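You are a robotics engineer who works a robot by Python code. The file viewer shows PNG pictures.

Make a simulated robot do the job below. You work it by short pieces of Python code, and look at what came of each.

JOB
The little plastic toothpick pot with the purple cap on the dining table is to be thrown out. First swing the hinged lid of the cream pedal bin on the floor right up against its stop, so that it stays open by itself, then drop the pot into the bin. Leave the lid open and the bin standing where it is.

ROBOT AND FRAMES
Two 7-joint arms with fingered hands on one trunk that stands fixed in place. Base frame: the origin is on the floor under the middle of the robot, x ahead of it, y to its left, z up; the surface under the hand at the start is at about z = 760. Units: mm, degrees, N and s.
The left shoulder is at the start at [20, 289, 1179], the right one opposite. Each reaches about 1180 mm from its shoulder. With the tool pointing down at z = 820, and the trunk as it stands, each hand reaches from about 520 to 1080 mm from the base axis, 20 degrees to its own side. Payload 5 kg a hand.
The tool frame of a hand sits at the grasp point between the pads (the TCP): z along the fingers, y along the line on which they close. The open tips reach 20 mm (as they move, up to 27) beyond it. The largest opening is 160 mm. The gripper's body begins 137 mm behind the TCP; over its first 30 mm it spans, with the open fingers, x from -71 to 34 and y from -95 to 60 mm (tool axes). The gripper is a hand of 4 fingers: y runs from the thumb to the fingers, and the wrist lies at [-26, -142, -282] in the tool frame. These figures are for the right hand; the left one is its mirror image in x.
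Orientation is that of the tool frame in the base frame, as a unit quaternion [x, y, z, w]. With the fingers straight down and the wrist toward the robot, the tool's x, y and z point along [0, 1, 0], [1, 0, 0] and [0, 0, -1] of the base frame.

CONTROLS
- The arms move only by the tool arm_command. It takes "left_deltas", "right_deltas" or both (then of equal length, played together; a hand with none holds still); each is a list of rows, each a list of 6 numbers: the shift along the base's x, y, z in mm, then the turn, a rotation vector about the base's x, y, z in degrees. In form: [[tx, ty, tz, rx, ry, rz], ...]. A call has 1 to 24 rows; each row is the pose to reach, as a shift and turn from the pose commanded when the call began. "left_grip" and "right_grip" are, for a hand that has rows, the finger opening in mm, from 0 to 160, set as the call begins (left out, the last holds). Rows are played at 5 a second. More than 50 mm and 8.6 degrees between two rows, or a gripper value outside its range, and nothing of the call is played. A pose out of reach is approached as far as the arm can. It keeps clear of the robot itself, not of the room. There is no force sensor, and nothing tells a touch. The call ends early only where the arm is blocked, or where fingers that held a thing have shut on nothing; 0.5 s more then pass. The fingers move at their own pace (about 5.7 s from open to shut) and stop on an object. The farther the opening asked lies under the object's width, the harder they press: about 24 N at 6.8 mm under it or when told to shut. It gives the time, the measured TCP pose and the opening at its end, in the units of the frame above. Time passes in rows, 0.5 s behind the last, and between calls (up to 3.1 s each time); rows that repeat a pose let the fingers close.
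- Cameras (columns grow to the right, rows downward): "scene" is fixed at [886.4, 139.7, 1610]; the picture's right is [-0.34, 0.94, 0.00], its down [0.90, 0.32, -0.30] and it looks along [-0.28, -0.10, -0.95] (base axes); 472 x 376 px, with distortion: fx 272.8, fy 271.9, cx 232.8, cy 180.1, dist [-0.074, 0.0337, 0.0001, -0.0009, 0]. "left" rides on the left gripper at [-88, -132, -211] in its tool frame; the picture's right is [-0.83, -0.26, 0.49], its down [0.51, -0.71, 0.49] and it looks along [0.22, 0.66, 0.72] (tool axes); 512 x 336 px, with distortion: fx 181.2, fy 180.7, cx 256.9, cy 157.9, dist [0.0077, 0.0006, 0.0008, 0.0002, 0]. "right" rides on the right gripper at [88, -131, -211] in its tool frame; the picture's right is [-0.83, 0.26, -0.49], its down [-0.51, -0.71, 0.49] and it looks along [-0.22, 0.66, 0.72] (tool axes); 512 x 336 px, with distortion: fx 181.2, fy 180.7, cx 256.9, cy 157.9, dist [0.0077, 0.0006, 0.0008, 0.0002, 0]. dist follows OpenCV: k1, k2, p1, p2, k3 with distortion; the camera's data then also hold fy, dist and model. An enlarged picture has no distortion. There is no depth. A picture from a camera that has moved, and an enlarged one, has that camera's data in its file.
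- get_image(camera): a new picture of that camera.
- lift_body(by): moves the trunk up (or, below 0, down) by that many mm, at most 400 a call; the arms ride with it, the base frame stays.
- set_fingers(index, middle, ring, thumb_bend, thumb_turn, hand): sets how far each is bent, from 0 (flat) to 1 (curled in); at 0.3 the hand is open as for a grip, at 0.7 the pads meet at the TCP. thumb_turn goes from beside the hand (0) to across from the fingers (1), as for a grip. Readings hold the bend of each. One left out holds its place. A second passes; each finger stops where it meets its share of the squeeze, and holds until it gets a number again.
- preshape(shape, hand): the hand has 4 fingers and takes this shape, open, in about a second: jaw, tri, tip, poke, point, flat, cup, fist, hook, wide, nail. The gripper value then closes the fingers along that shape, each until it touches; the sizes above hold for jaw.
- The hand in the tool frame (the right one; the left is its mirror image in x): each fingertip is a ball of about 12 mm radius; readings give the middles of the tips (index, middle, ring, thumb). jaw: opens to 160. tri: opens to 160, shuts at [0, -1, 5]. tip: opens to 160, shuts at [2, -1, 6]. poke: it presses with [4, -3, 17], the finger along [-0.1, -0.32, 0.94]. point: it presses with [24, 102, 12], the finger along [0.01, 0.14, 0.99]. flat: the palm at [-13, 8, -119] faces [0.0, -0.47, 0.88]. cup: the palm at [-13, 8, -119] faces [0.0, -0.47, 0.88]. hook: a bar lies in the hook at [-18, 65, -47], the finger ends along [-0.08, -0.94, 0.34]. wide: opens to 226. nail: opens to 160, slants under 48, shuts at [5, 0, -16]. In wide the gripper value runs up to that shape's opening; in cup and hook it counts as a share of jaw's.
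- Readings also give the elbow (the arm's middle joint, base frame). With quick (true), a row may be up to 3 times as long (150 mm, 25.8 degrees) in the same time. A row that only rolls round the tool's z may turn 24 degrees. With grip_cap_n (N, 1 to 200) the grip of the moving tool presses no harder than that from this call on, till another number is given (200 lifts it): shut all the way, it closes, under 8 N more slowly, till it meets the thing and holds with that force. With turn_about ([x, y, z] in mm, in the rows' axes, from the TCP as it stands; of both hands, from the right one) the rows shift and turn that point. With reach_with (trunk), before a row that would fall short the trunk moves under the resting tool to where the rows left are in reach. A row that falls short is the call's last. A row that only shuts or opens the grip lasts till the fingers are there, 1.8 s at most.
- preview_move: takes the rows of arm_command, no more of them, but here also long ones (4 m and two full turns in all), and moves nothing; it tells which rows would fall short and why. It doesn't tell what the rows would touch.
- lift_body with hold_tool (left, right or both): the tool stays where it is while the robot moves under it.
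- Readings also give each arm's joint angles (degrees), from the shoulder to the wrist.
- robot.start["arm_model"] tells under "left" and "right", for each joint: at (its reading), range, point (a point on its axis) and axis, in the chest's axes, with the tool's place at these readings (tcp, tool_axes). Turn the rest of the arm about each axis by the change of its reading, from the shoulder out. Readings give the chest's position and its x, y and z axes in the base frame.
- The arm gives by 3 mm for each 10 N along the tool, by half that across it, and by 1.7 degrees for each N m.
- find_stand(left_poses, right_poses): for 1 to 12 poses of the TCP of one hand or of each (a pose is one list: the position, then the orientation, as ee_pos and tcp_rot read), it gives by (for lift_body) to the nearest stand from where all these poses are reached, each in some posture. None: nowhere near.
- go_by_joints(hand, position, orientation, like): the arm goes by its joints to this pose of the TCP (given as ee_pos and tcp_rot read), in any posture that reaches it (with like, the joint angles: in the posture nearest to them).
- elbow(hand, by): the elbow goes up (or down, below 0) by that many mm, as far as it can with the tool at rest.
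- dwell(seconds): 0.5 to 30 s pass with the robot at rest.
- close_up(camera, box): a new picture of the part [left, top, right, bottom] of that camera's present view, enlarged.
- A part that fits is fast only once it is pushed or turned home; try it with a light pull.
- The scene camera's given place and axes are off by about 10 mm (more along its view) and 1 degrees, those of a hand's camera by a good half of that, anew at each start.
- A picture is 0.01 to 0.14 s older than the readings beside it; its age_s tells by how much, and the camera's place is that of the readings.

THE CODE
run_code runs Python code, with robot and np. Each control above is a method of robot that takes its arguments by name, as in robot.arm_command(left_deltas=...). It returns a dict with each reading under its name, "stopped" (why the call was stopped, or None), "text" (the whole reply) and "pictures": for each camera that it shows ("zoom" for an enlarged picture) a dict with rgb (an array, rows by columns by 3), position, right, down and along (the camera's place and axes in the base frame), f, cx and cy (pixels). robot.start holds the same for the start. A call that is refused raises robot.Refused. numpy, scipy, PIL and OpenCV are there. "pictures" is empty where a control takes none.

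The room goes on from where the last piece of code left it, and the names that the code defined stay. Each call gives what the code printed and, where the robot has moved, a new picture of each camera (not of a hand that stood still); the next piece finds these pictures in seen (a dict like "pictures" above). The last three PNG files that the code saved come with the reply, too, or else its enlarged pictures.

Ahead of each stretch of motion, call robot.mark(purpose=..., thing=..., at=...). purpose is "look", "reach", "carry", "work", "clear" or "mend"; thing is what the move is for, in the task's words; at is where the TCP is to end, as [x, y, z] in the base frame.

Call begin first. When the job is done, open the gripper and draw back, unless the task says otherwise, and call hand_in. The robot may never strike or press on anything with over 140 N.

Request:
begin()

```text
The code runs in /workdir/runs/start0.
time: 0.0
left_ee_pos: [664.5, 496.4, 966.2]
left_tcp_rot: [0.708, 0.707, 0.0, 0.001]
left_finger_gap: 159.5
left_shape: jaw
left_bend: [0.3, 0.3, 0.3, 0.3, 0.97]
left_fingertips: [[-10.4, 91.0, 5.3], [18.5, 92.4, 6.1], [47.6, 92.7, -0.3], [-0.3, -92.1, 3.2]]
left_joint angles: [155.1, 25.7, -10.6, 109.2, -24.0, -6.3, -4.1]
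left_elbow: [217.4, 489.0, 1526.2]
right_ee_pos: [681.0, -168.7, 953.2]
right_tcp_rot: [0.707, 0.707, 0.001, 0.001]
right_finger_gap: 159.7
right_shape: jaw
right_bend: [0.3, 0.3, 0.3, 0.3, 0.97]
right_fingertips: [[11.3, 90.6, 5.3], [-19.8, 92.2, 5.3], [-48.7, 92.9, 0.0], [0.4, -93.5, 3.1]]
right_joint angles: [150.1, -9.1, 4.6, 113.6, 19.3, 0.9, -8.8]
right_elbow: [269.0, -215.9, 1546.9]
trunk travel left (down, up): [-181.0, 509.0]
chest position: [-1.2, 11.6, 1182.6]
chest axes: [[1.0, 0.0, 0.0018], [0.0, 1.0, -0.0095], [-0.0018, 0.0095, 1.0]]
at 0 s; pictures: scene, right, left
```

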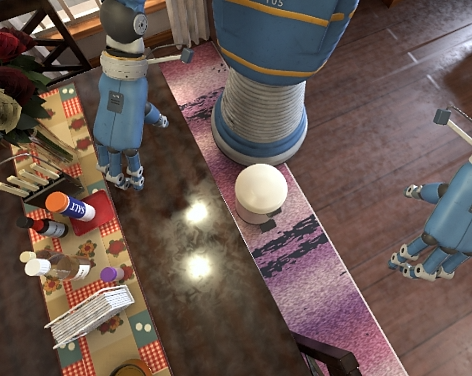

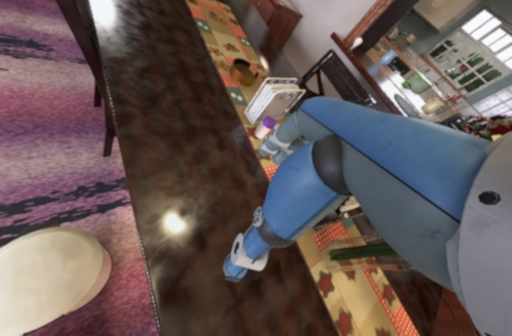

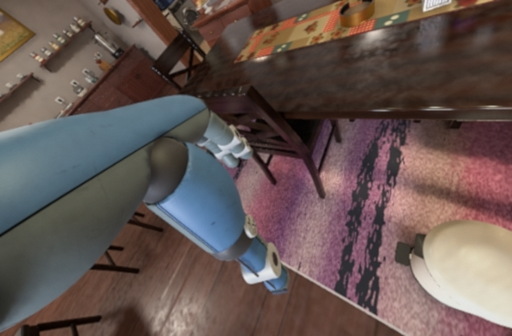

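```python
import json
print({k:(v if k not in('pictures',) else None) for k,v in robot.start.items()})
for c,p in robot.start['pictures'].items():
    print(c,{k:v for k,v in p.items() if k!='rgb'})
r=robot.close_up(camera='scene',box=[215,150,315,240]); z1=r['pictures']['zoom']
print({k:v for k,v in z1.items() if k!='rgb'}, z1['rgb'].shape)
r=robot.close_up(camera='scene',box=[10,180,170,350]); z2=r['pictures']['zoom']
r=robot.close_up(camera='left',box=[380,200,512,336]); z3=r['pictures']['zoom']
```

```text
{'stopped': None, 'text': 'time: 0.0\nleft_ee_pos: [664.5, 496.4, 966.2]\nleft_tcp_rot: [0.708, 0.707, 0.0, 0.001]\nleft_finger_gap: 159.5\nleft_shape: jaw\nleft_bend: [0.3, 0.3, 0.3, 0.3, 0.97]\nleft_fingertips: [[-10.4, 91.0, 5.3], [18.5, 92.4, 6.1], [47.6, 92.7, -0.3], [-0.3, -92.1, 3.2]]\nleft_joint angles: [155.1, 25.7, -10.6, 109.2, -24.0, -6.3, -4.1]\nleft_elbow: [217.4, 489.0, 1526.2]\nright_ee_pos: [681.0, -168.7, 953.2]\nright_tcp_rot: [0.707, 0.707, 0.001, 0.001]\nright_finger_gap: 159.7\nright_shape: jaw\nright_bend: [0.3, 0.3, 0.3, 0.3, 0.97]\nright_fingertips: [[11.3, 90.6, 5.3], [-19.8, 92.2, 5.3], [-48.7, 92.9, 0.0], [0.4, -93.5, 3.1]]\nright_joint angles: [150.1, -9.1, 4.6, 113.6, 19.3, 0.9, -8.8]\nright_elbow: [269.0, -215.9, 1546.9]\ntrunk travel left (down, up): [-181.0, 509.0]\nchest position: [-1.2, 11.6, 1182.6]\nchest axes: [[1.0, 0.0, 0.0018], [0.0, 1.0, -0.0095], [-0.0018, 0.0095, 1.0]]', 'time': 0.0, 'left_ee_pos': [664.5, 496.4, 966.2], 'left_tcp_rot': [0.708, 0.707, 0.0, 0.001], 'left_finger_gap': 159.5, 'left_shape': 'jaw', 'left_bend': [0.3, 0.3, 0.3, 0.3, 0.97], 'left_fingertips': [[-10.4, 91.0, 5.3], [18.5, 92.4, 6.1], [47.6, 92.7, -0.3], [-0.3, -92.1, 3.2]], 'left_joint angles': [155.1, 25.7, -10.6, 109.2, -24.0, -6.3, -4.1], 'left_elbow':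 [217.4, 489.0, 1526.2], 'right_ee_pos': [681.0, -168.7, 953.2], 'right_tcp_rot': [0.707, 0.707, 0.001, 0.001], 'right_finger_gap': 159.7, 'right_shape': 'jaw', 'right_bend': [0.3, 0.3, 0.3, 0.3, 0.97], 'right_fingertips': [[11.3, 90.6, 5.3], [-19.8, 92.2, 5.3], [-48.7, 92.9, 0.0], [0.4, -93.5, 3.1]], 'right_joint angles': [150.1, -9.1, 4.6, 113.6, 19.3, 0.9, -8.8], 'right_elbow': [269.0, -215.9, 1546.9], 'trunk travel left (down, up)': [-181.0, 509.0], 'chest position': [-1.2, 11.6, 1182.6], 'chest axes': [[1.0, 0.0, 0.0018], [0.0, 1.0, -0.0095], [-0.0018, 0.0095, 1.0]], 'pictures': None, 'arm_model': {'left': {'at': [155.09, 25.72, -10.62, 109.24, -23.98, -6.29, -4.07], 'range': [[-66.0, 170.0], [-23.0, 147.0], [-147.0, 147.0], [2.0, 144.0], [-164.0, 164.0], [-115.0, 115.0], [-172.0, 172.0]], 'point': [[22.1, 197.0, -1.1], [22.1, 277.9, -0.3], [73.2, 335.0, 109.8], [222.1, 474.4, 349.8], [334.7, 493.0, 274.7], [526.5, 498.8, 69.9], [559.5, 499.6, 25.8]], 'axis': [[0.0, -1.0, -0.0095], [-0.9062, -0.004, 0.4228], [-0.3809, -0.4262, -0.8205], [-0.3473, 0.8884, -0.3002], [-0.6835, -0.0206, 0.7296], [0.0565, -0.9981, 0.0247], [-0.5996, -0.0142, 0.8001]], 'slides': [False, False, False, False, False, False, False], 'tcp': [668.2, 477.4, -212.9], 'tool_axes': [[0.0003, 0.9998, 0.0179], [1.0, -0.0003, -0.0027], [-0.0027, 0.0179, -0.9998]]}, 'right': {'at': [150.07, -9.12, 4.58, 113.63, 19.32, 0.94, -8.82], 'range': [[-66.0, 170.0], [-23.0, 147.0], [-147.0, 147.0], [2.0, 144.0], [-164.0, 164.0], [-115.0, 115.0], [-172.0, 172.0]], 'point': [[22.1, -219.4, -5.0], [22.1, -300.3, -5.8], [88.4, -280.1, 109.1], [272.8, -230.1, 359.5], [377.9, -222.0, 272.6], [542.6, -217.4, 45.4], [575.6, -216.6, 1.4]], 'axis': [[0.0, -1.0, -0.0095], [0.8657, 0.0047, -0.5005], [0.4942, 0.1504, 0.8562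], [-0.1482, 0.9851, -0.0875], [0.5868, 0.0164, -0.8096], [-0.1236, -0.9863, -0.1095], [0.5998, 0.0137, -0.8]], 'slides': [False, False, False, False, False, False, False], 'tcp': [684.3, -186.1, -236.4], 'tool_axes': [[0.0009, 0.9998, 0.0177], [1.0, -0.0008, -0.0025], [-0.0025, 0.0177, -0.9998]]}}}
scene {'position': array([ 886.4,  139.7, 1610. ]), 'right': array([-0.34  ,  0.9404,  0.    ]), 'down': array([ 0.8972,  0.3244, -0.2995]), 'along': array([-0.2817, -0.1018, -0.9541]), 'f': 272.8, 'cx': 232.8, 'cy': 180.1, 'fy': 271.9, 'dist': array([-0.074 ,  0.0337,  0.0001, -0.0009,  0.    ]), 'model': 'radial', 'age_s': 0.054}
right {'position': array([ 548.1,  -77.9, 1164.2]), 'right': array([ 0.2583, -0.8332,  0.4889]), 'down': array([-0.7091, -0.5072, -0.4897]), 'along': array([ 0.6561, -0.2203, -0.7219]), 'f': 181.2, 'cx': 256.9, 'cy': 157.9, 'fy': 180.7, 'dist': array([0.0077, 0.0006, 0.0008, 0.0002, 0.    ]), 'model': 'radial', 'age_s': 0.036}
left {'position': array([ 532.8,  408. , 1176.3]), 'right': array([-0.2587, -0.8351, -0.4854]), 'down': array([-0.7085,  0.5056, -0.4924]), 'along': array([ 0.6567,  0.2164, -0.7225]), 'f': 181.2, 'cx': 256.9, 'cy': 157.9, 'fy': 180.7, 'dist': array([0.0077, 0.0006, 0.0008, 0.0002, 0.    ]), 'model': 'radial', 'age_s': 0.031}
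{'position': array([ 886.4,  139.7, 1610. ]), 'right': array([-0.34  ,  0.9404,  0.    ]), 'down': array([ 0.8972,  0.3244, -0.2995]), 'along': array([-0.2817, -0.1018, -0.9541]), 'f': 1126.0, 'cx': 101.1, 'cy': 125.7, 'age_s': 0.054} (376, 472, 3)
at 0 s; pictures: 002_zoom.png, 003_zoom.png, 004_zoom.png
```

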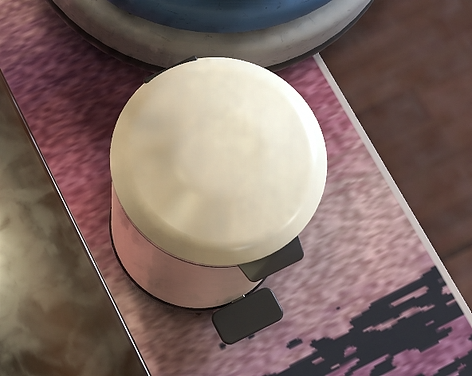

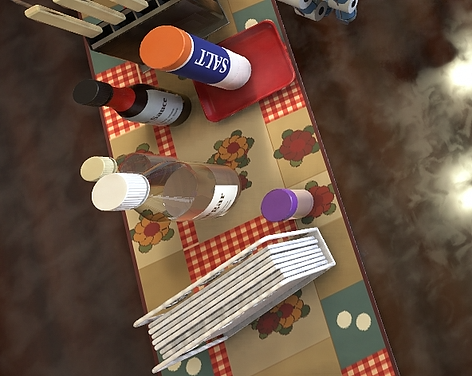

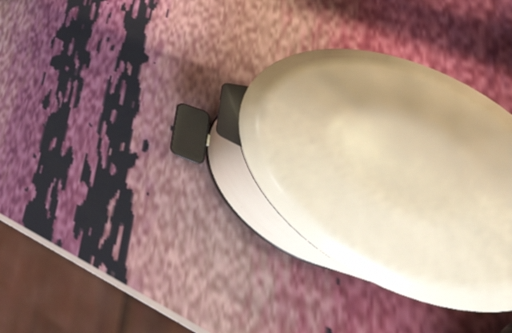

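```python
import cv2
from PIL import Image
from scipy.spatial.transform import Rotation as Ro
def ray(p,u,v):
    fy=p.get('fy',p['f'])
    if 'dist' in p:
        K=np.array([[p['f'],0,p['cx']],[0,fy,p['cy']],[0,0,1]])
        x,y=cv2.undistortPoints(np.array([[[u,v]]],float),K,np.array(p['dist']))[0,0]
    else:
        x,y=(u-p['cx'])/p['f'],(v-p['cy'])/fy
    d=x*np.array(p['right'])+y*np.array(p['down'])+np.array(p['along'])
    return np.array(p['position'],float),d/np.linalg.norm(d)
def atz(p,u,v,z):
    o,d=ray(p,u,v); return o+d*(z-o[2])/d[2]
def tri(*obs):
    A=np.zeros((3,3));b=np.zeros(3);rs=[ray(*o) for o in obs]
    for o,d in rs:
        M=np.eye(3)-np.outer(d,d);A+=M;b+=M@o
    X=np.linalg.solve(A,b)
    return X.round(1),[round(float(np.linalg.norm(np.cross(X-o,d))),1) for o,d in rs]
def proj(p,X):
    X=np.atleast_2d(X)-np.array(p['position'])
    z=X@p['along'];x=X@p['right']/z;y=X@p['down']/z
    if 'dist' in p:
        k1,k2,p1,p2,k3=p['dist'];r2=x*x+y*y;s=1+k1*r2+k2*r2**2
        x,y=x*s+2*p1*x*y+p2*(r2+2*x*x),y*s+p1*(r2+2*y*y)+2*p2*x*y
    return np.c_[p['f']*x+p['cx'],p.get('fy',p['f'])*y+p['cy']]
def zoom(cam,box):
    return robot.close_up(camera=cam,box=box)['pictures']['zoom']
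def save(p,name,s=2):
    im=Image.fromarray(p['rgb'] if isinstance(p,dict) else p); im=im.resize((im.width*s,im.height*s),Image.LANCZOS); im.save(name)
z4=zoom('right',[0,210,160,336])
save(z1,'a.png');save(z3,'b.png');save(z4,'c.png')
```

```text
at 0 s; pictures: a.png, b.png, c.png
```

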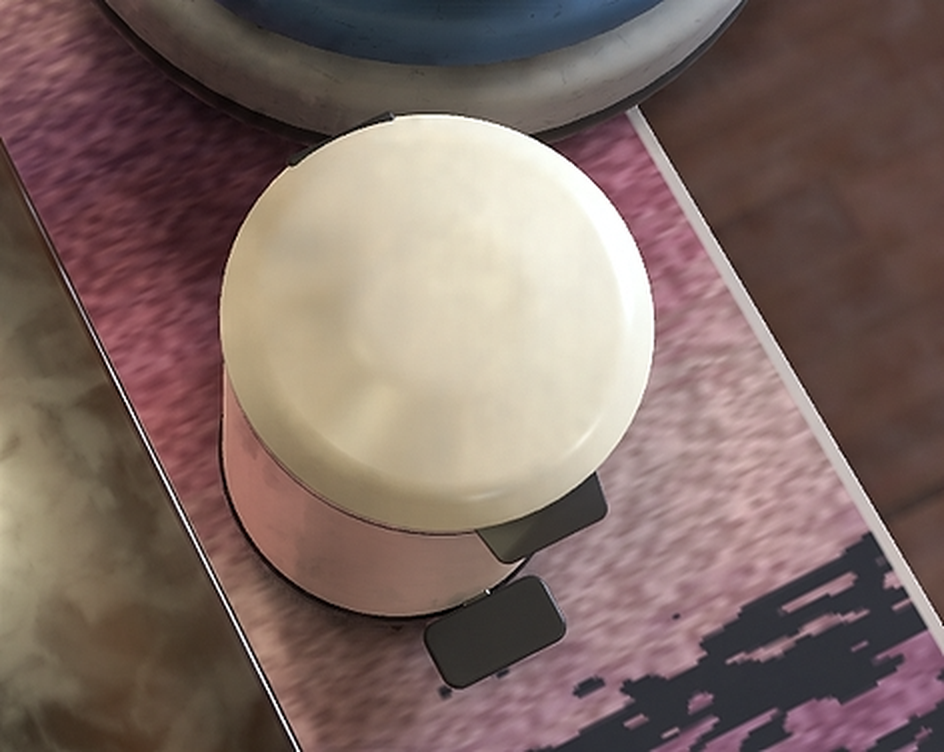

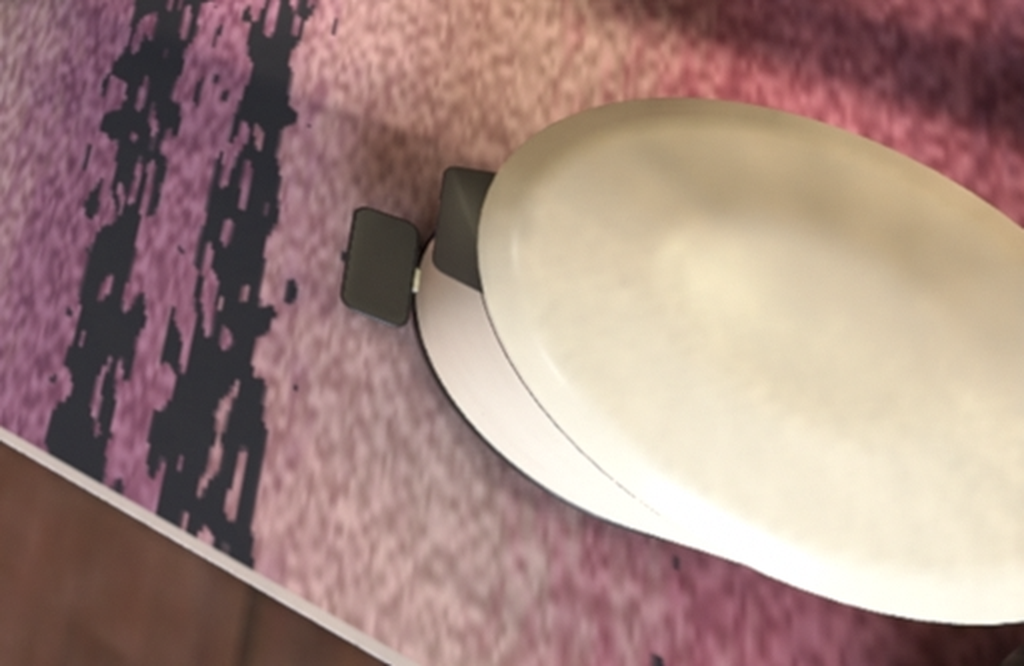

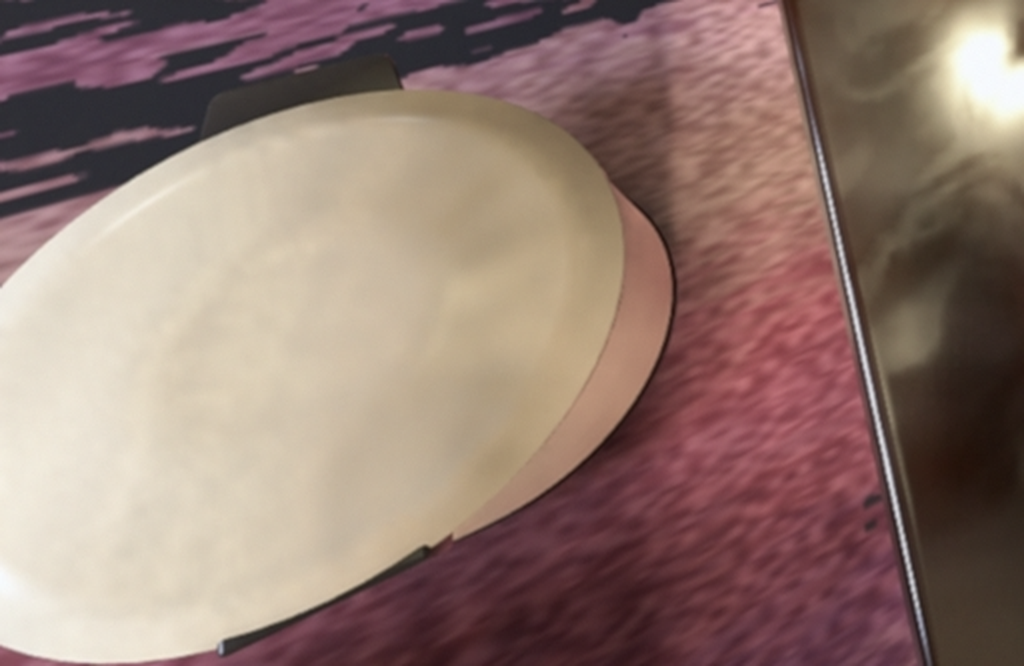

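```python
h=lambda p,u,v:(p,(u+.5)/2-.5,(v+.5)/2-.5)
print('tab -y',tri(h(z1,503,566),h(z3,444,165),h(z4,388,52)))
print('tab +y',tri(h(z1,610,514),h(z3,433,268),h(z4,212,96)))
print('tab -y',tri(h(z3,444,165),h(z4,388,52)))
print('tab +y',tri(h(z3,433,268),h(z4,212,96)))
print('root -y',tri(h(z1,476,531),h(z3,495,173)))
print('root +y',tri(h(z1,596,473),h(z3,481,291)))
print('hinge -y',tri(h(z1,288,165),h(z4,428,548)))
print('hinge +y',tri(h(z1,393,113),h(z4,220,647)))
print('pedal',tri(h(z1,495,632),h(z3,380,266)))
print('rug spot',tri(h(z1,588,686),h(z3,291,291)))
z5=zoom('right',[225,70,315,160]); z6=zoom('scene',[80,245,150,305])
save(z5,'a.png');save(z6,'b.png');save(z2,'c.png')
```

```text
tab -y (array([625.5, 224. , 337.6]), [4.7, 6.1, 2.3])
tab +y (array([576.1, 272.1, 337.1]), [5.1, 6.9, 2.9])
tab -y (array([623.6, 221.6, 342.7]), [3.7, 3.7])
tab +y (array([574.4, 269.3, 342.4]), [4.4, 4.4])
root -y (array([609.9, 202.9, 336.8]), [6.1, 6.1])
root +y (array([554.6, 257.7, 336.9]), [5.9, 5.9])
hinge -y (array([438.6,  33.4, 329.8]), [0.9, 0.9])
hinge +y (array([389.4,  82. , 338.2]), [0.2, 0.2])
pedal (array([604.4, 255. ,   8.2]), [5.8, 5.8])
rug spot (array([612.9, 333. , -29.5]), [4.8, 4.8])
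at 0 s; pictures: a.png, b.png, c.png
```

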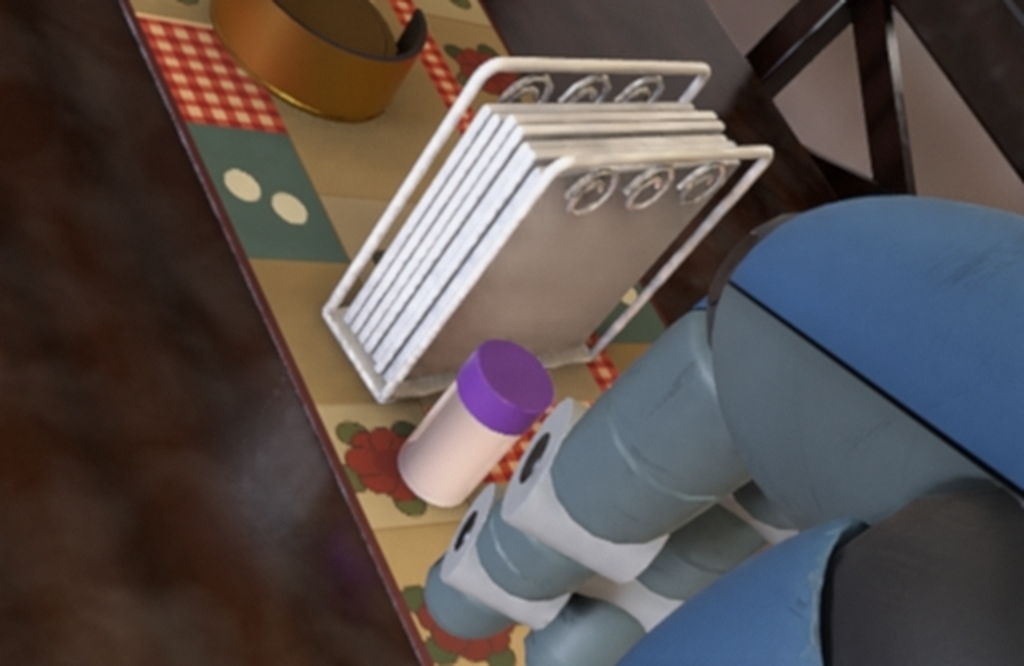

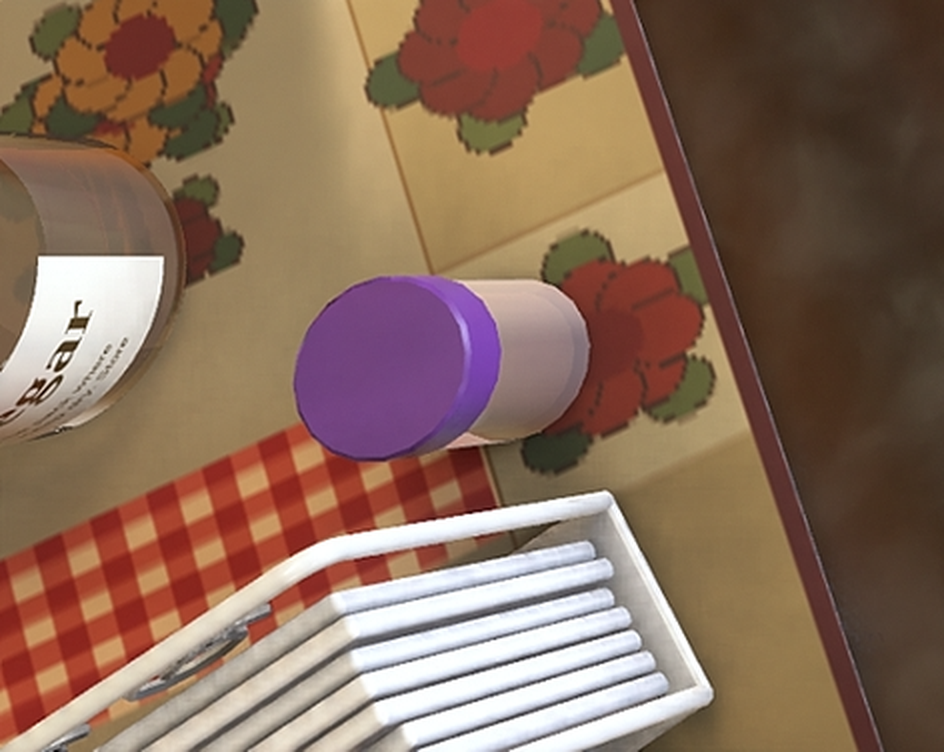

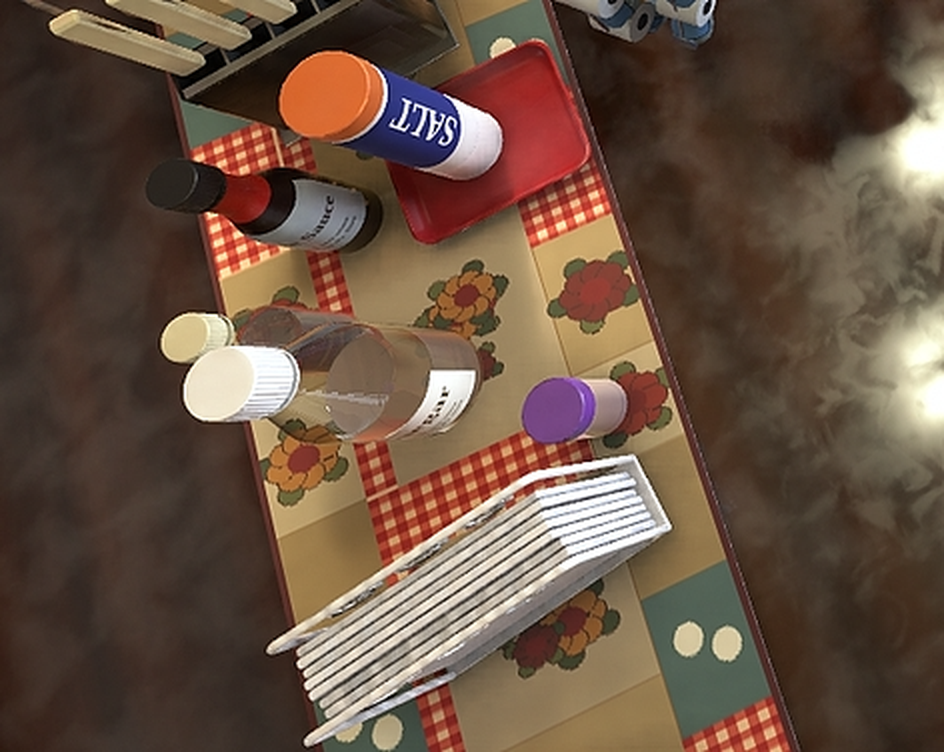

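```python
print('cap top',tri(h(z6,381,369),h(z5,516,376)))
print('dots',tri(h(z2,728,643),h(z5,241,185)),tri(h(z2,688,639),h(z5,289,208)))
print('holder base near corner',tri(h(z2,634,457),h(z5,384,398)))
print('holder base far corner',tri(h(z2,669,528),h(z5,327,311)))
print('holder top near +y',tri(h(z2,527,477),h(z5,557,163)))
print('holder top near -y',tri(h(z2,270,648),h(z5,768,151)))
print('holder top far -y',tri(h(z2,307,743),h(z5,705,68)))
print('pot base',atz(*h(z6,515,360),755),atz(*h(z5,438,468),760))
for nm,uv,z in [('vinegar base',(425,385),755),('vinegar cap',(222,385),1000),('salt base',(465,143),760),('salt cap',(325,97),900)]:
    print(nm,atz(*h(z2,*uv),z))
print('cap dia',np.linalg.norm(atz(*h(z6,402,276),835)-atz(*h(z6,372,462),835)))
S=robot.start['pictures']['scene'];Rr=robot.start['pictures']['right'];L=robot.start['pictures']['left']
print('table edge',atz(S,160,68,755),atz(S,290,335,755),atz(*h(z1,0,140),755),atz(*h(z1,300,750),755),atz(*h(z4,780,0),760),atz(*h(z4,915,660),760))
print('chair',atz(S,292,335,900),atz(S,355,355,900))
print('chair',tri((S,353,353),(L,250,87)))
# lid circle
pts=np.array([atz(*h(z1,u,v),338) for u,v in [(220,320),(437,114),(655,320),(437,531),(285,470),(590,170),(590,475)]])
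def circ(P):
    A=np.c_[2*P[:,:2],np.ones(len(P))];s=np.linalg.lstsq(A,(P[:,:2]**2).sum(1),rcond=None)[0];return s[:2],np.sqrt(s[2]+s[0]**2+s[1]**2)
print(circ(pts))
pts=np.array([atz(*h(z3,u,v),340) for u,v in [(478,245),(680,98),(900,160),(560,435),(990,625),(800,588),(520,143)]]);print(circ(pts))
pts=np.array([atz(*h(z4,u,v),340) for u,v in [(624,245),(440,90),(200,142),(0,288),(100,662),(450,535),(570,400)]]);print(circ(pts))
print('base',atz(*h(z1,440,150),0),atz(*h(z1,745,0),0))
save(S,'a.png',3);save(L,'b.png',2);save(Rr,'c.png',2)
```

```text
cap top (array([1033.4, -182.1,  817.9]), [1.6, 1.6])
dots (array([1137.2,  -32.5,  746.6]), [1.6, 1.6]) (array([1144. ,  -58.5,  746.6]), [1.5, 1.5])
holder base near corner (array([1053.9, -143.5,  749.6]), [2.3, 2.3])
holder base far corner (array([1086.4, -100.2,  749.3]), [1.8, 1.8])
holder top near +y (array([1054.5, -144.4,  899.9]), [0.1, 0.1])
holder top near -y (array([1179.2, -236.2,  901.7]), [1.7, 1.7])
holder top far -y (array([1211.9, -193.2,  901.5]), [1.7, 1.7])
pot base [1031.60597686 -175.37950159  755.        ] [1021.30861965 -181.04786079  760.        ]
vinegar base [1059.81754855 -298.52200228  755.        ]
vinegar cap [1044.66335023 -268.47918024 1000.        ]
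salt base [ 898.64954842 -353.8144286   760.        ]
salt cap [ 900.72332251 -369.41899746  900.        ]
cap dia 39.60556031132022
table edge [ 302.90578591 -368.50732933  755.        ] [1014.19503285  359.22634128  755.        ] [617.23485467 -44.69998957 755.        ] [804.32561056 148.56732759 755.        ] [643.04662663  -8.23876778 760.        ] [ 501.10219323 -149.61056543  760.        ]
chair [990.96359414 326.4810771  900.        ] [983.75835288 479.06047772 900.        ]
chair (array([972.5, 440.8, 944.4]), [11.0, 11.0])
(array([500.66535068, 146.91063403]), np.float64(128.05089733573163))
(array([491.04362507, 141.84021107]), np.float64(127.90507501205772))
(array([500.37804799, 143.6748276 ]), np.float64(126.5829462044804))
base [273.37492824 109.93937808   0.        ] [ 75.0471725  294.24664404   0.        ]
at 0 s; pictures: a.png, b.png, c.png
```

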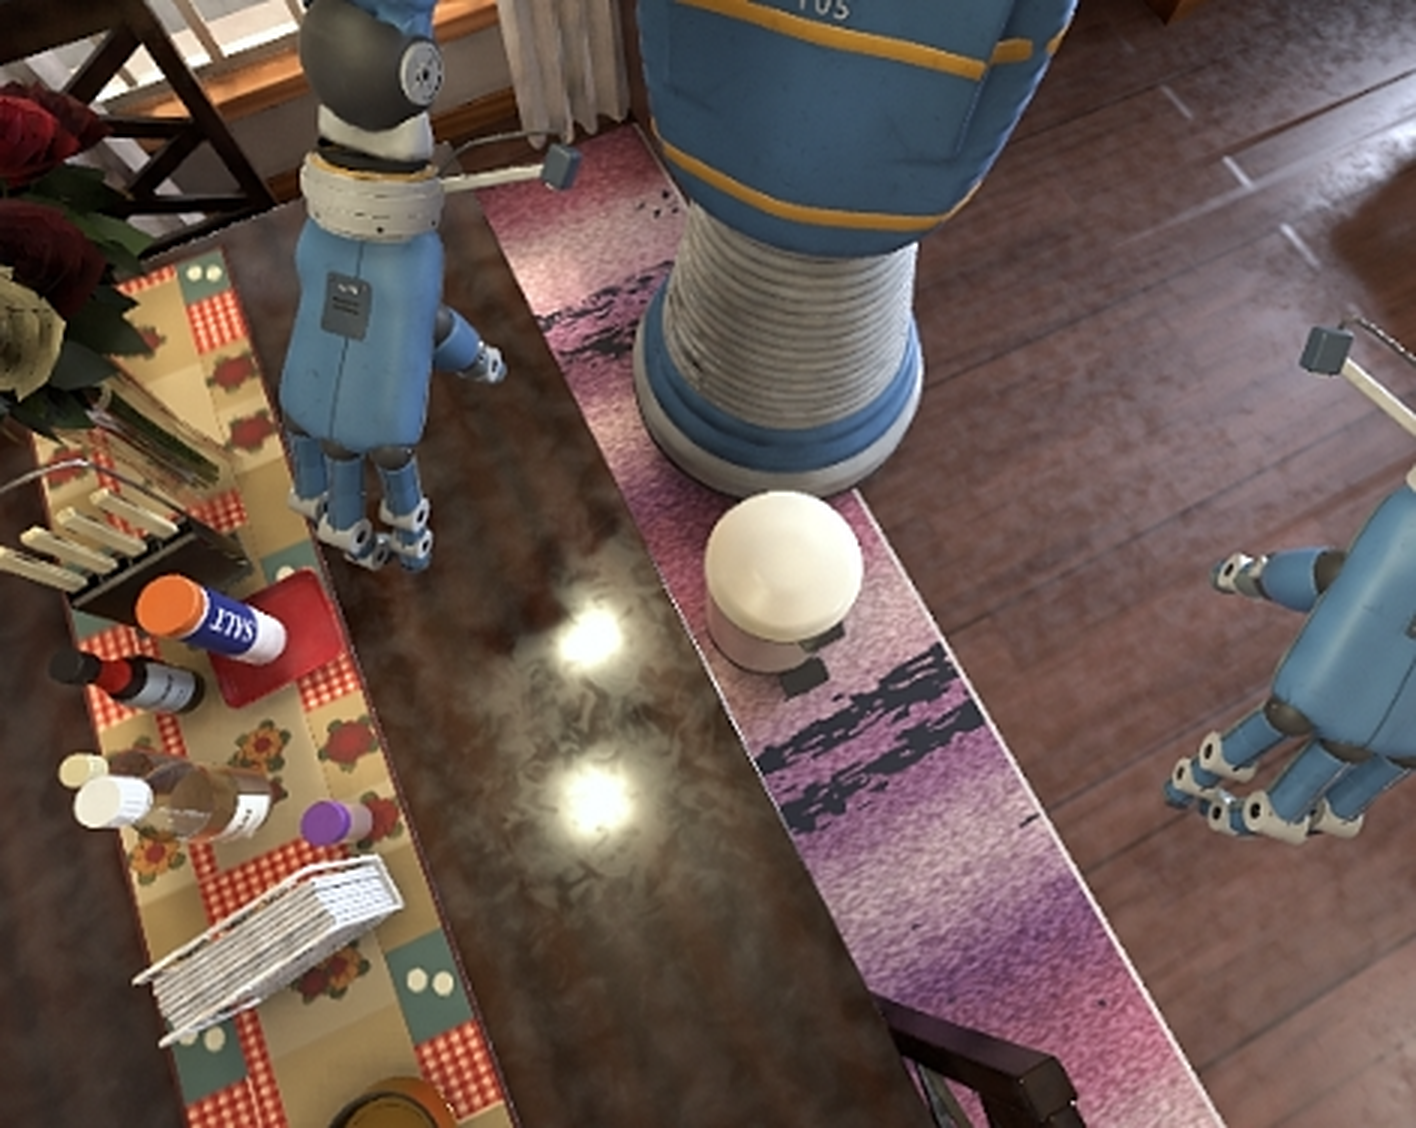

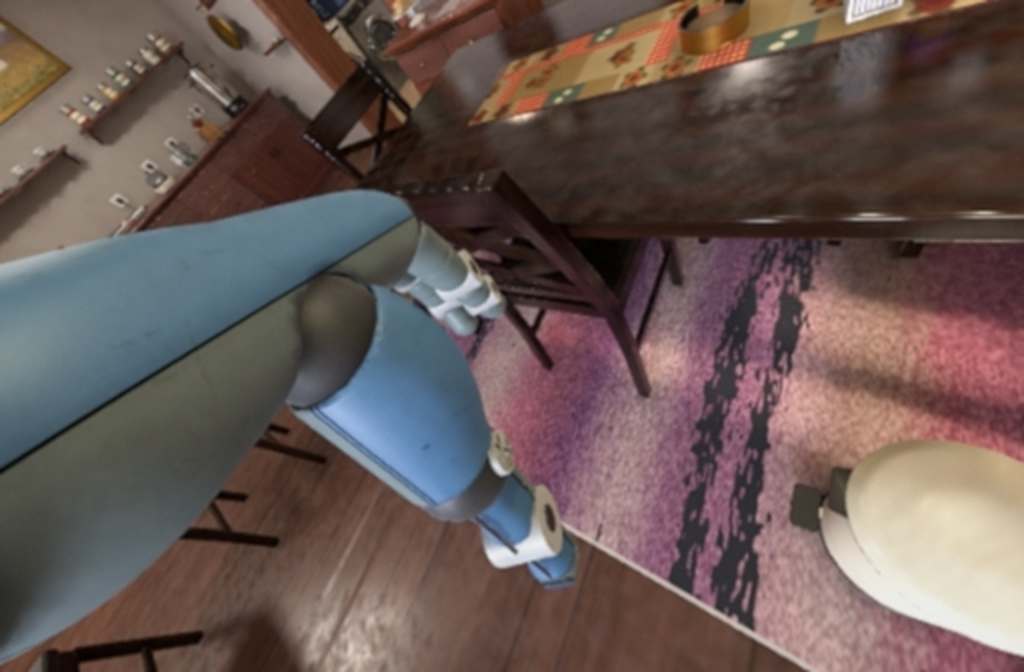

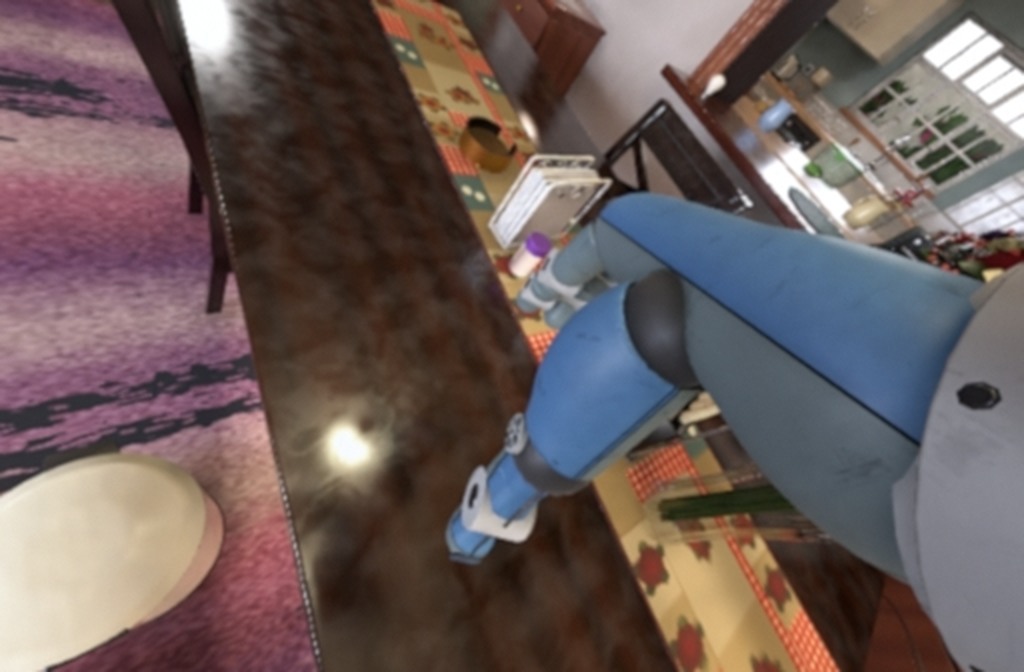

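```python
up=np.array([0,0,1.])
def Rtool(yaw,tau=0,roll=0):
    d=np.array([np.cos(np.radians(yaw)),np.sin(np.radians(yaw)),0]);t=np.radians(tau)
    z=-up*np.cos(t)-d*np.sin(t);y=d*np.cos(t)-up*np.sin(t);x=np.cross(y,z)
    return Ro.from_matrix(np.c_[x,y,z])*Ro.from_euler('y',roll,degrees=True)
cmd={'left':(np.array(robot.start['left_ee_pos']),Ro.from_quat(robot.start['left_tcp_rot'])),'right':(np.array(robot.start['right_ee_pos']),Ro.from_quat(robot.start['right_tcp_rot']))}
def rows(hand,poses):
    p0,R0=cmd[hand]
    return [list(map(float,np.r_[p-p0,(R*R0.inv()).as_rotvec(degrees=True)])) for p,R in poses]
d=np.array([.707,.707,0]);H=np.array([409,56,338.])
tipL=np.array([18,55,-16.])
def lidpt(th,r,n):
    t=np.radians(th);return H+r*(d*np.cos(t)+up*np.sin(t))+n*(-d*np.sin(t)+up*np.cos(t))
for t0,t1 in [(35,35),(25,45),(30,55)]:
    P=[]
    R=Rtool(45,t0);P.append((lidpt(0,310,0)-R.apply(tipL),R))
    for th in range(0,121,10):
        R=Rtool(45,t0+(t1-t0)*th/110);P.append((lidpt(th,262,-14)-R.apply(tipL),R))
    r=robot.preview_move(left_deltas=rows('left',P));print(t0,t1,r['text'])
for yaw,tau,roll in [(-36,0,0),(-65,0,30),(-65,-10,45),(-65,0,60)]:
    R=Rtool(yaw,tau,roll);print(R.as_matrix().round(2).T.tolist())
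    r=robot.preview_move(right_deltas=rows('right',[(np.array([950,-181,900.]),R),(np.array([1032,-181,810.]),R)]));print(yaw,tau,roll,r['text'])
```

```text
35 35 every row is in reach
left fingertips at the last pose, as now bent (base frame): [[359.0, -38.0, 532.0], [338.0, -17.0, 530.0], [320.0, 7.0, 535.0], [245.0, -136.0, 639.0]]
25 45 every row is in reach
left fingertips at the last pose, as now bent (base frame): [[353.0, -44.0, 529.0], [332.0, -23.0, 528.0], [315.0, 2.0, 531.0], [257.0, -124.0, 665.0]]
30 55 every row is in reach
left fingertips at the last pose, as now bent (base frame): [[348.0, -49.0, 528.0], [326.0, -28.0, 527.0], [310.0, -4.0, 529.0], [271.0, -110.0, 684.0]]
[[0.59, 0.81, 0.0], [0.81, -0.59, 0.0], [0.0, 0.0, -1.0]]
-36 0 0 right hand would fall short: row 2 (row 2: the arm is stretched; short by 55.0 mm and 0.0 degrees; no clear posture reaches the last pose from here; it does with the tool turned by [5.0, -30.0, 0.0] degrees about the base axes; with reach_with the robot looks for a place from which the rows are in reach)
right fingertips at the last pose, as now bent (base frame): [[1113.0, -226.0, 804.0], [1096.0, -251.0, 803.0], [1080.0, -275.0, 809.0], [958.0, -127.0, 807.0]]
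[[0.78, 0.37, 0.5], [0.42, -0.91, 0.0], [0.45, 0.21, -0.87]]
-65 0 30 every row is in reach
right fingertips at the last pose, as now bent (base frame): [[1082.0, -259.0, 810.0], [1059.0, -271.0, 794.0], [1034.0, -283.0, 785.0], [995.0, -97.0, 807.0]]
[[0.59, 0.41, 0.7], [0.42, -0.89, 0.17], [0.69, 0.19, -0.7]]
-65 -10 45 every row is in reach
right fingertips at the last pose, as now bent (base frame): [[1081.0, -257.0, 829.0], [1064.0, -270.0, 808.0], [1043.0, -284.0, 792.0], [996.0, -98.0, 791.0]]
[[0.45, 0.21, 0.87], [0.42, -0.91, 0.0], [0.78, 0.37, -0.5]]
-65 0 60 every row is in reach
right fingertips at the last pose, as now bent (base frame): [[1080.0, -260.0, 816.0], [1068.0, -267.0, 790.0], [1050.0, -276.0, 768.0], [996.0, -96.0, 808.0]]
at 0 s; pictures: scene
```

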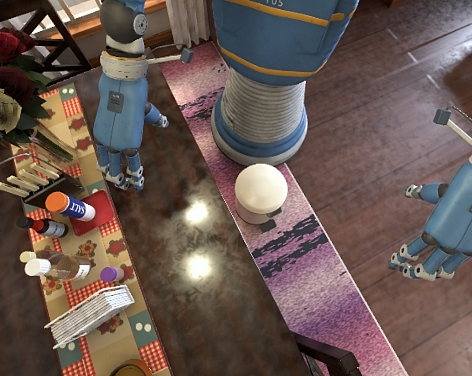

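```python
za=zoom('scene',[80,100,190,200]);zb=zoom('scene',[372,170,472,290]);zc=zoom('left',[150,90,310,310])
for z,hand,nm in[(za,'right','a.png'),(zb,'left','b.png'),(zc,'left','c.png')]:
    im=cv2.resize(z['rgb'],None,fx=2,fy=2,interpolation=cv2.INTER_CUBIC)
    p,R=cmd[hand];T=p+R.apply(robot.start[hand+'_fingertips'])
    for X,uv in zip(T,proj(z,T)):
        rad=12*z['f']/((X-z['position'])@z['along'])
        cv2.circle(im,tuple(int(v) for v in uv*2+.5),int(rad*2),(255,255,0),1)
    Image.fromarray(im).save(nm)
```

```text
at 0 s; pictures: a.png, b.png, c.png
```

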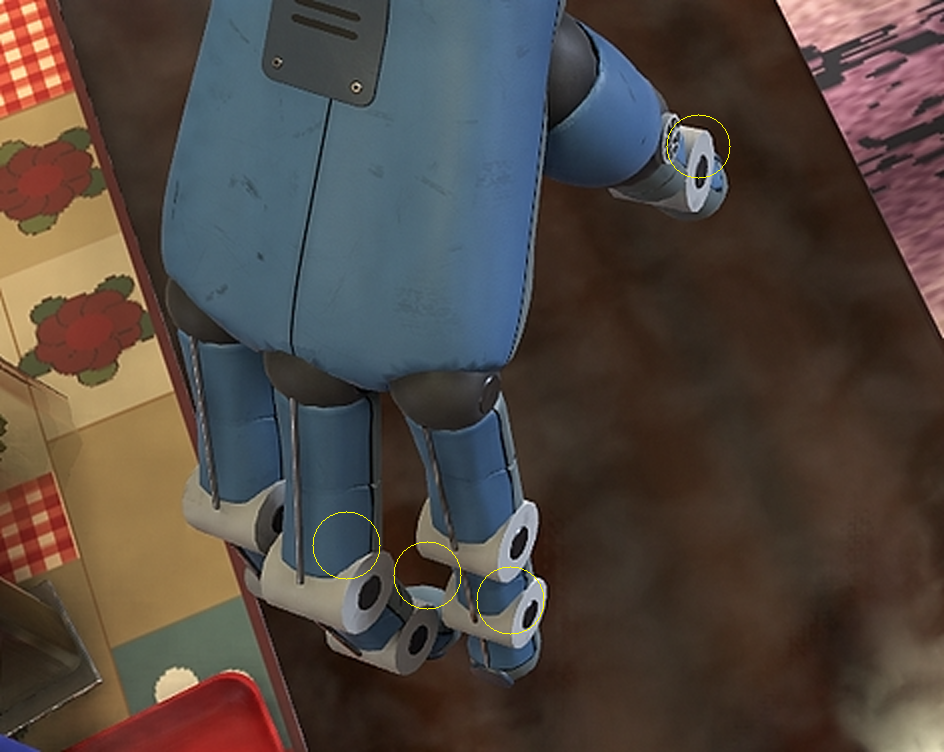

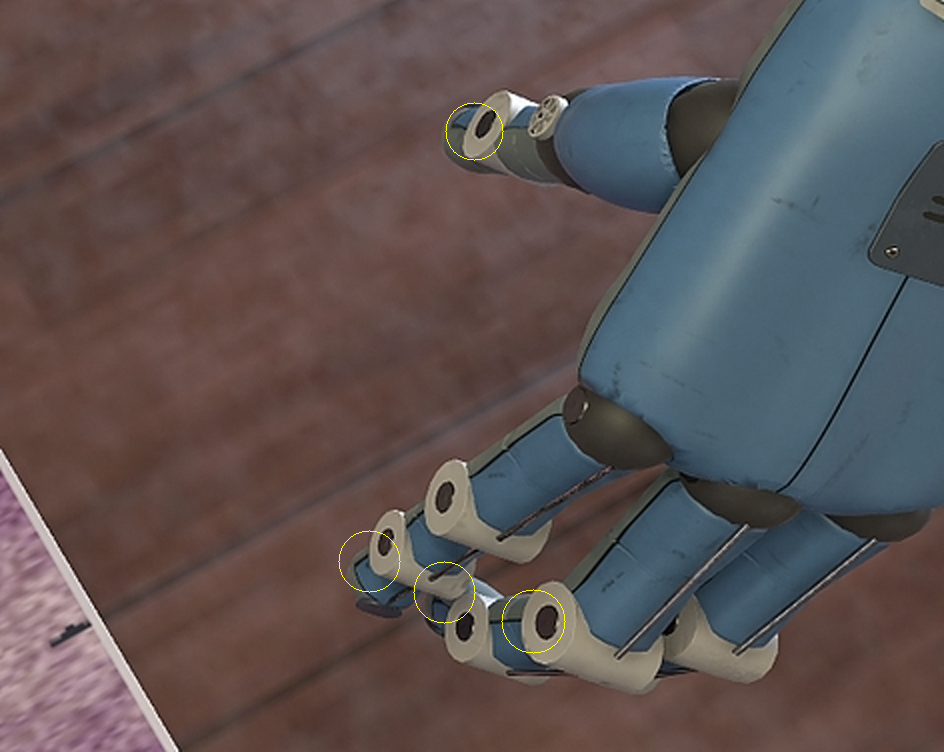

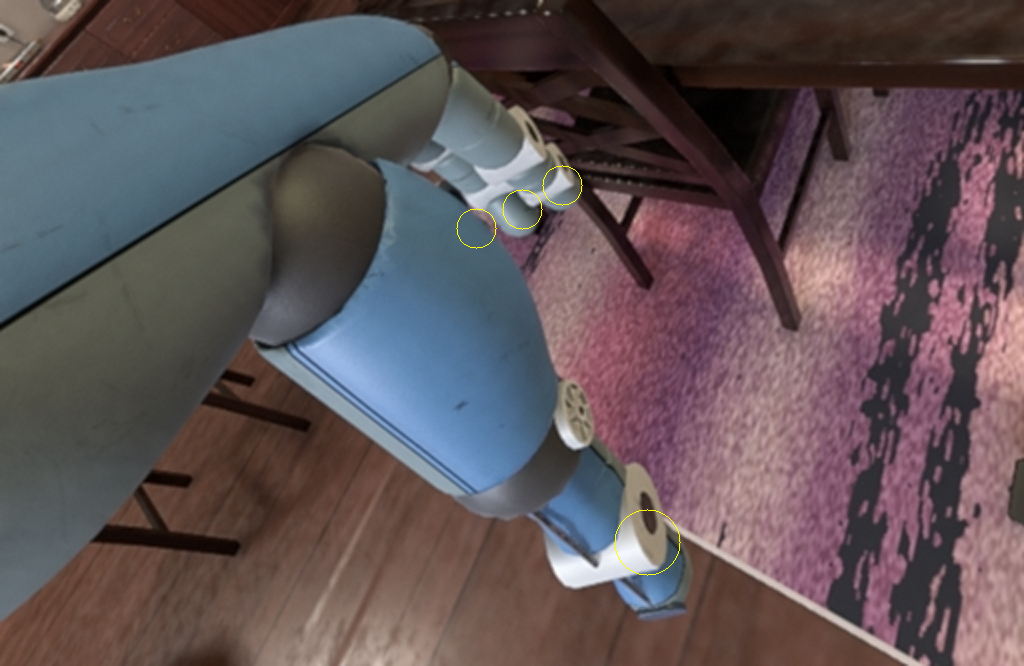

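```python
robot.mark(purpose='reach',thing='tab of the bin lid',at=[565,205,345])
r=robot.preshape(shape='hook',hand='left');print(r['text'])
zc2=zoom('left',[170,70,400,290]);zb2=zoom('scene',[362,170,472,290])
def overlay(z,T,nm,rad0=12):
    im=cv2.resize(z['rgb'],None,fx=2,fy=2,interpolation=cv2.INTER_CUBIC)
    for X,uv in zip(T,proj(z,T)):
        rad=rad0*z['f']/((X-z['position'])@z['along'])
        cv2.circle(im,tuple(int(v) for v in uv*2+.5),max(1,int(rad*2)),(255,255,0),1)
    Image.fromarray(im).save(nm)
def tips(r,hand): return np.array(r[hand+'_ee_pos'])+Ro.from_quat(r[hand+'_tcp_rot']).apply(r[hand+'_fingertips'])
overlay(zc2,tips(r,'left'),'a.png');overlay(zb2,tips(r,'left'),'b.png');rh=r
```

```text
time: 1.6
left_ee_pos: [664.1, 496.2, 966.3]
left_tcp_rot: [0.708, 0.707, 0.0, 0.001]
left_finger_gap: 39.9
left_shape: hook
left_bend: [0.59, 0.5, 0.53, 0.32, 0.12]
left_fingertips: [[-15.3, 53.7, -25.2], [17.7, 63.1, -15.9], [50.4, 56.0, -20.8], [-77.5, 78.6, -66.0]]
left_joint angles: [155.1, 25.8, -10.6, 109.3, -24.0, -6.3, -4.1]
left_elbow: [217.4, 489.0, 1526.2]
right_ee_pos: [680.7, -169.0, 953.1]
right_tcp_rot: [0.708, 0.707, 0.001, 0.001]
right_finger_gap: 159.7
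right_shape: jaw
right_bend: [0.3, 0.3, 0.3, 0.3, 0.97]
right_fingertips: [[11.3, 90.6, 5.3], [-19.8, 92.2, 5.3], [-48.7, 92.9, 0.0], [0.4, -93.5, 3.1]]
right_joint angles: [150.1, -9.2, 4.6, 113.7, 19.3, 1.1, -8.8]
right_elbow: [269.0, -215.9, 1546.9]
trunk travel left (down, up): [-181.0, 509.0]
chest position: [-1.4, 11.5, 1182.6]
chest axes: [[1.0, 0.0, 0.0018], [0.0, 1.0, -0.0095], [-0.0018, 0.0095, 1.0]]
at 2 s; pictures: scene, left, a.png, b.png
```

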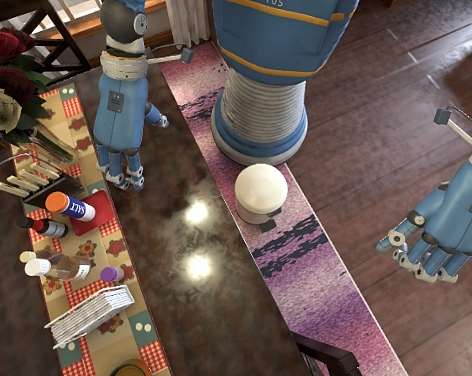

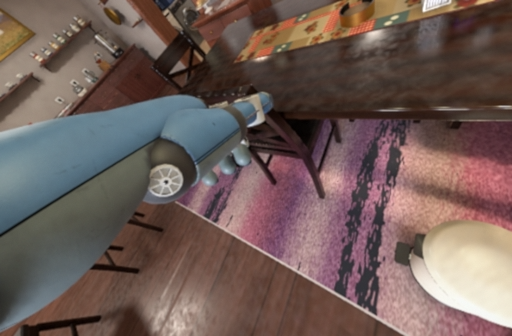

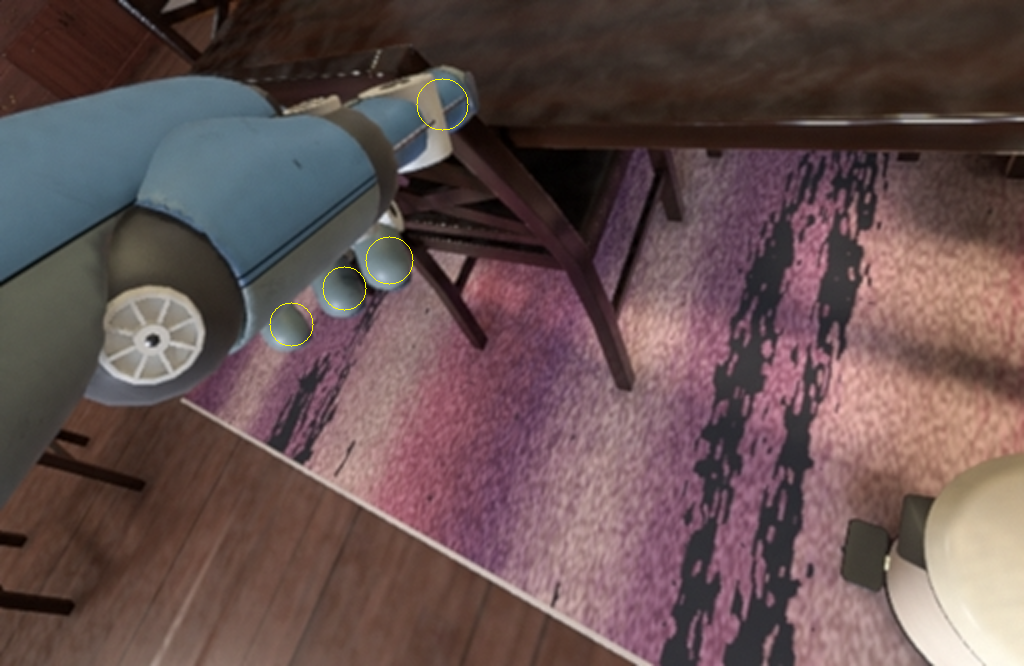

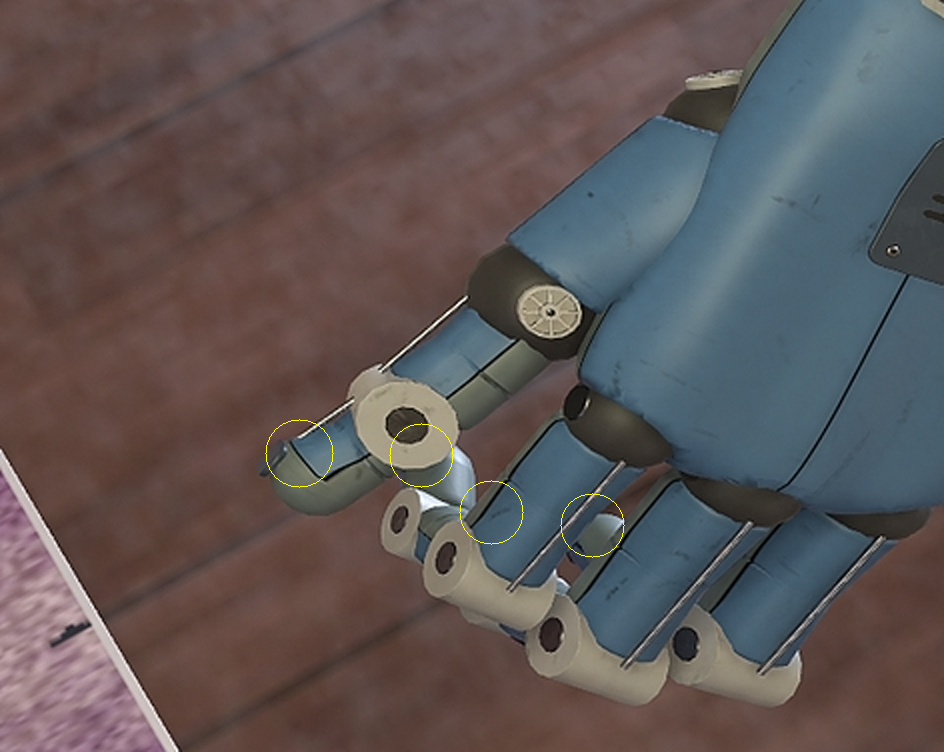

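```python
from scipy.spatial.transform import Slerp
from scipy.interpolate import PchipInterpolator, CubicSpline
def path(hand,wps,step=42,astep=7,n=None,ramp=3):
    P=[cmd[hand]]+list(wps)
    pos=np.array([p for p,R in P]);Rs=Ro.concatenate([R for p,R in P])
    seg=[max(np.linalg.norm(pos[i+1]-pos[i])/step,np.degrees((Rs[i+1]*Rs[i].inv()).magnitude())/astep,1e-3) for i in range(len(P)-1)]
    s=np.r_[0,np.cumsum(seg)]
    if n is None: n=int(np.ceil(s[-1]))+ramp-1
    w=np.minimum(1,np.minimum(np.arange(1,n+1),np.arange(n,0,-1))/ramp);t=np.minimum(np.cumsum(w)/w.sum()*s[-1],s[-1])
    f=PchipInterpolator(s,pos);sl=Slerp(s,Rs)
    return [(f(x),sl(x)) for x in t]
def play(hand,poses,**kw):
    r=None
    for i in range(0,len(poses),24):
        ch=poses[i:i+24]
        r=robot.arm_command(**{hand+'_deltas':rows(hand,ch)},**kw)
        err=np.linalg.norm(np.array(r[hand+'_ee_pos'])-ch[-1][0])
        if r['stopped']:
            cmd[hand]=(np.array(r[hand+'_ee_pos']),Ro.from_quat(r[hand+'_tcp_rot']));print('STOPPED',r['stopped']);break
        cmd[hand]=ch[-1]
    print(r['text']);print('aim',poses[-1][0].round(1),'err',round(err,1))
    return r
C=np.array([497,144,0.]);tipL=np.array([8,53.7,-25.2])
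R=Rtool(45,25);pre=C+188*d+up*328-R.apply(tipL)
P=path('left',[(pre,R)]);print(len(P),pre)
pv=robot.preview_move(left_deltas=rows('left',P));print(pv['text'])
if 'every row is in reach' in pv['text']:
    robot.mark(purpose='reach',thing='tab of the bin lid',at=list(map(float,pre)))
    r1=play('left',P)
    zl1=zoom('left',[170,110,400,336]);zs1=zoom('scene',[215,150,315,240])
    overlay(zl1,tips(r1,'left'),'a.png');overlay(zs1,tips(r1,'left'),'b.png')
```

```text
19 [593.62819332 229.31448482 327.85564442]
every row is in reach
left fingertips at the last pose, as now bent (base frame): [[648.0, 259.0, 326.0], [626.0, 285.0, 314.0], [601.0, 305.0, 321.0], [721.0, 243.0, 353.0]]
time: 6.8
left_ee_pos: [594.0, 228.9, 325.1]
left_tcp_rot: [0.372, 0.902, -0.201, -0.081]
left_finger_gap: 40.0
left_shape: hook
left_bend: [0.59, 0.52, 0.58, 0.78, 0.13]
left_fingertips: [[-15.3, 53.7, -25.2], [17.9, 60.1, -16.1], [49.9, 50.5, -23.8], [-80.0, 75.8, -66.7]]
left_joint angles: [73.6, -15.6, -19.8, 62.8, 29.8, -6.9, 36.7]
left_elbow: [425.9, 181.9, 1026.9]
right_ee_pos: [681.0, -168.8, 952.9]
right_tcp_rot: [0.707, 0.707, 0.001, 0.001]
right_finger_gap: 159.7
right_shape: jaw
right_bend: [0.3, 0.3, 0.3, 0.3, 0.97]
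right_fingertips: [[11.3, 90.6, 5.3], [-19.8, 92.2, 5.3], [-48.7, 92.9, 0.0], [0.4, -93.5, 3.1]]
right_joint angles: [150.3, -9.6, 4.7, 113.8, 19.5, 1.0, -8.7]
right_elbow: [268.8, -214.2, 1546.5]
left joints allow a turn about the tool's z of: [90.0, -50.0]
trunk travel left (down, up): [-181.0, 509.0]
chest position: [-0.2, 9.2, 1181.5]
chest axes: [[1.0, 0.0, 0.0008], [0.0, 1.0, -0.0076], [-0.0008, 0.0076, 1.0]]
aim [593.6 229.3 327.9] err 2.8
at 7 s; pictures: scene, left, a.png, b.png
```

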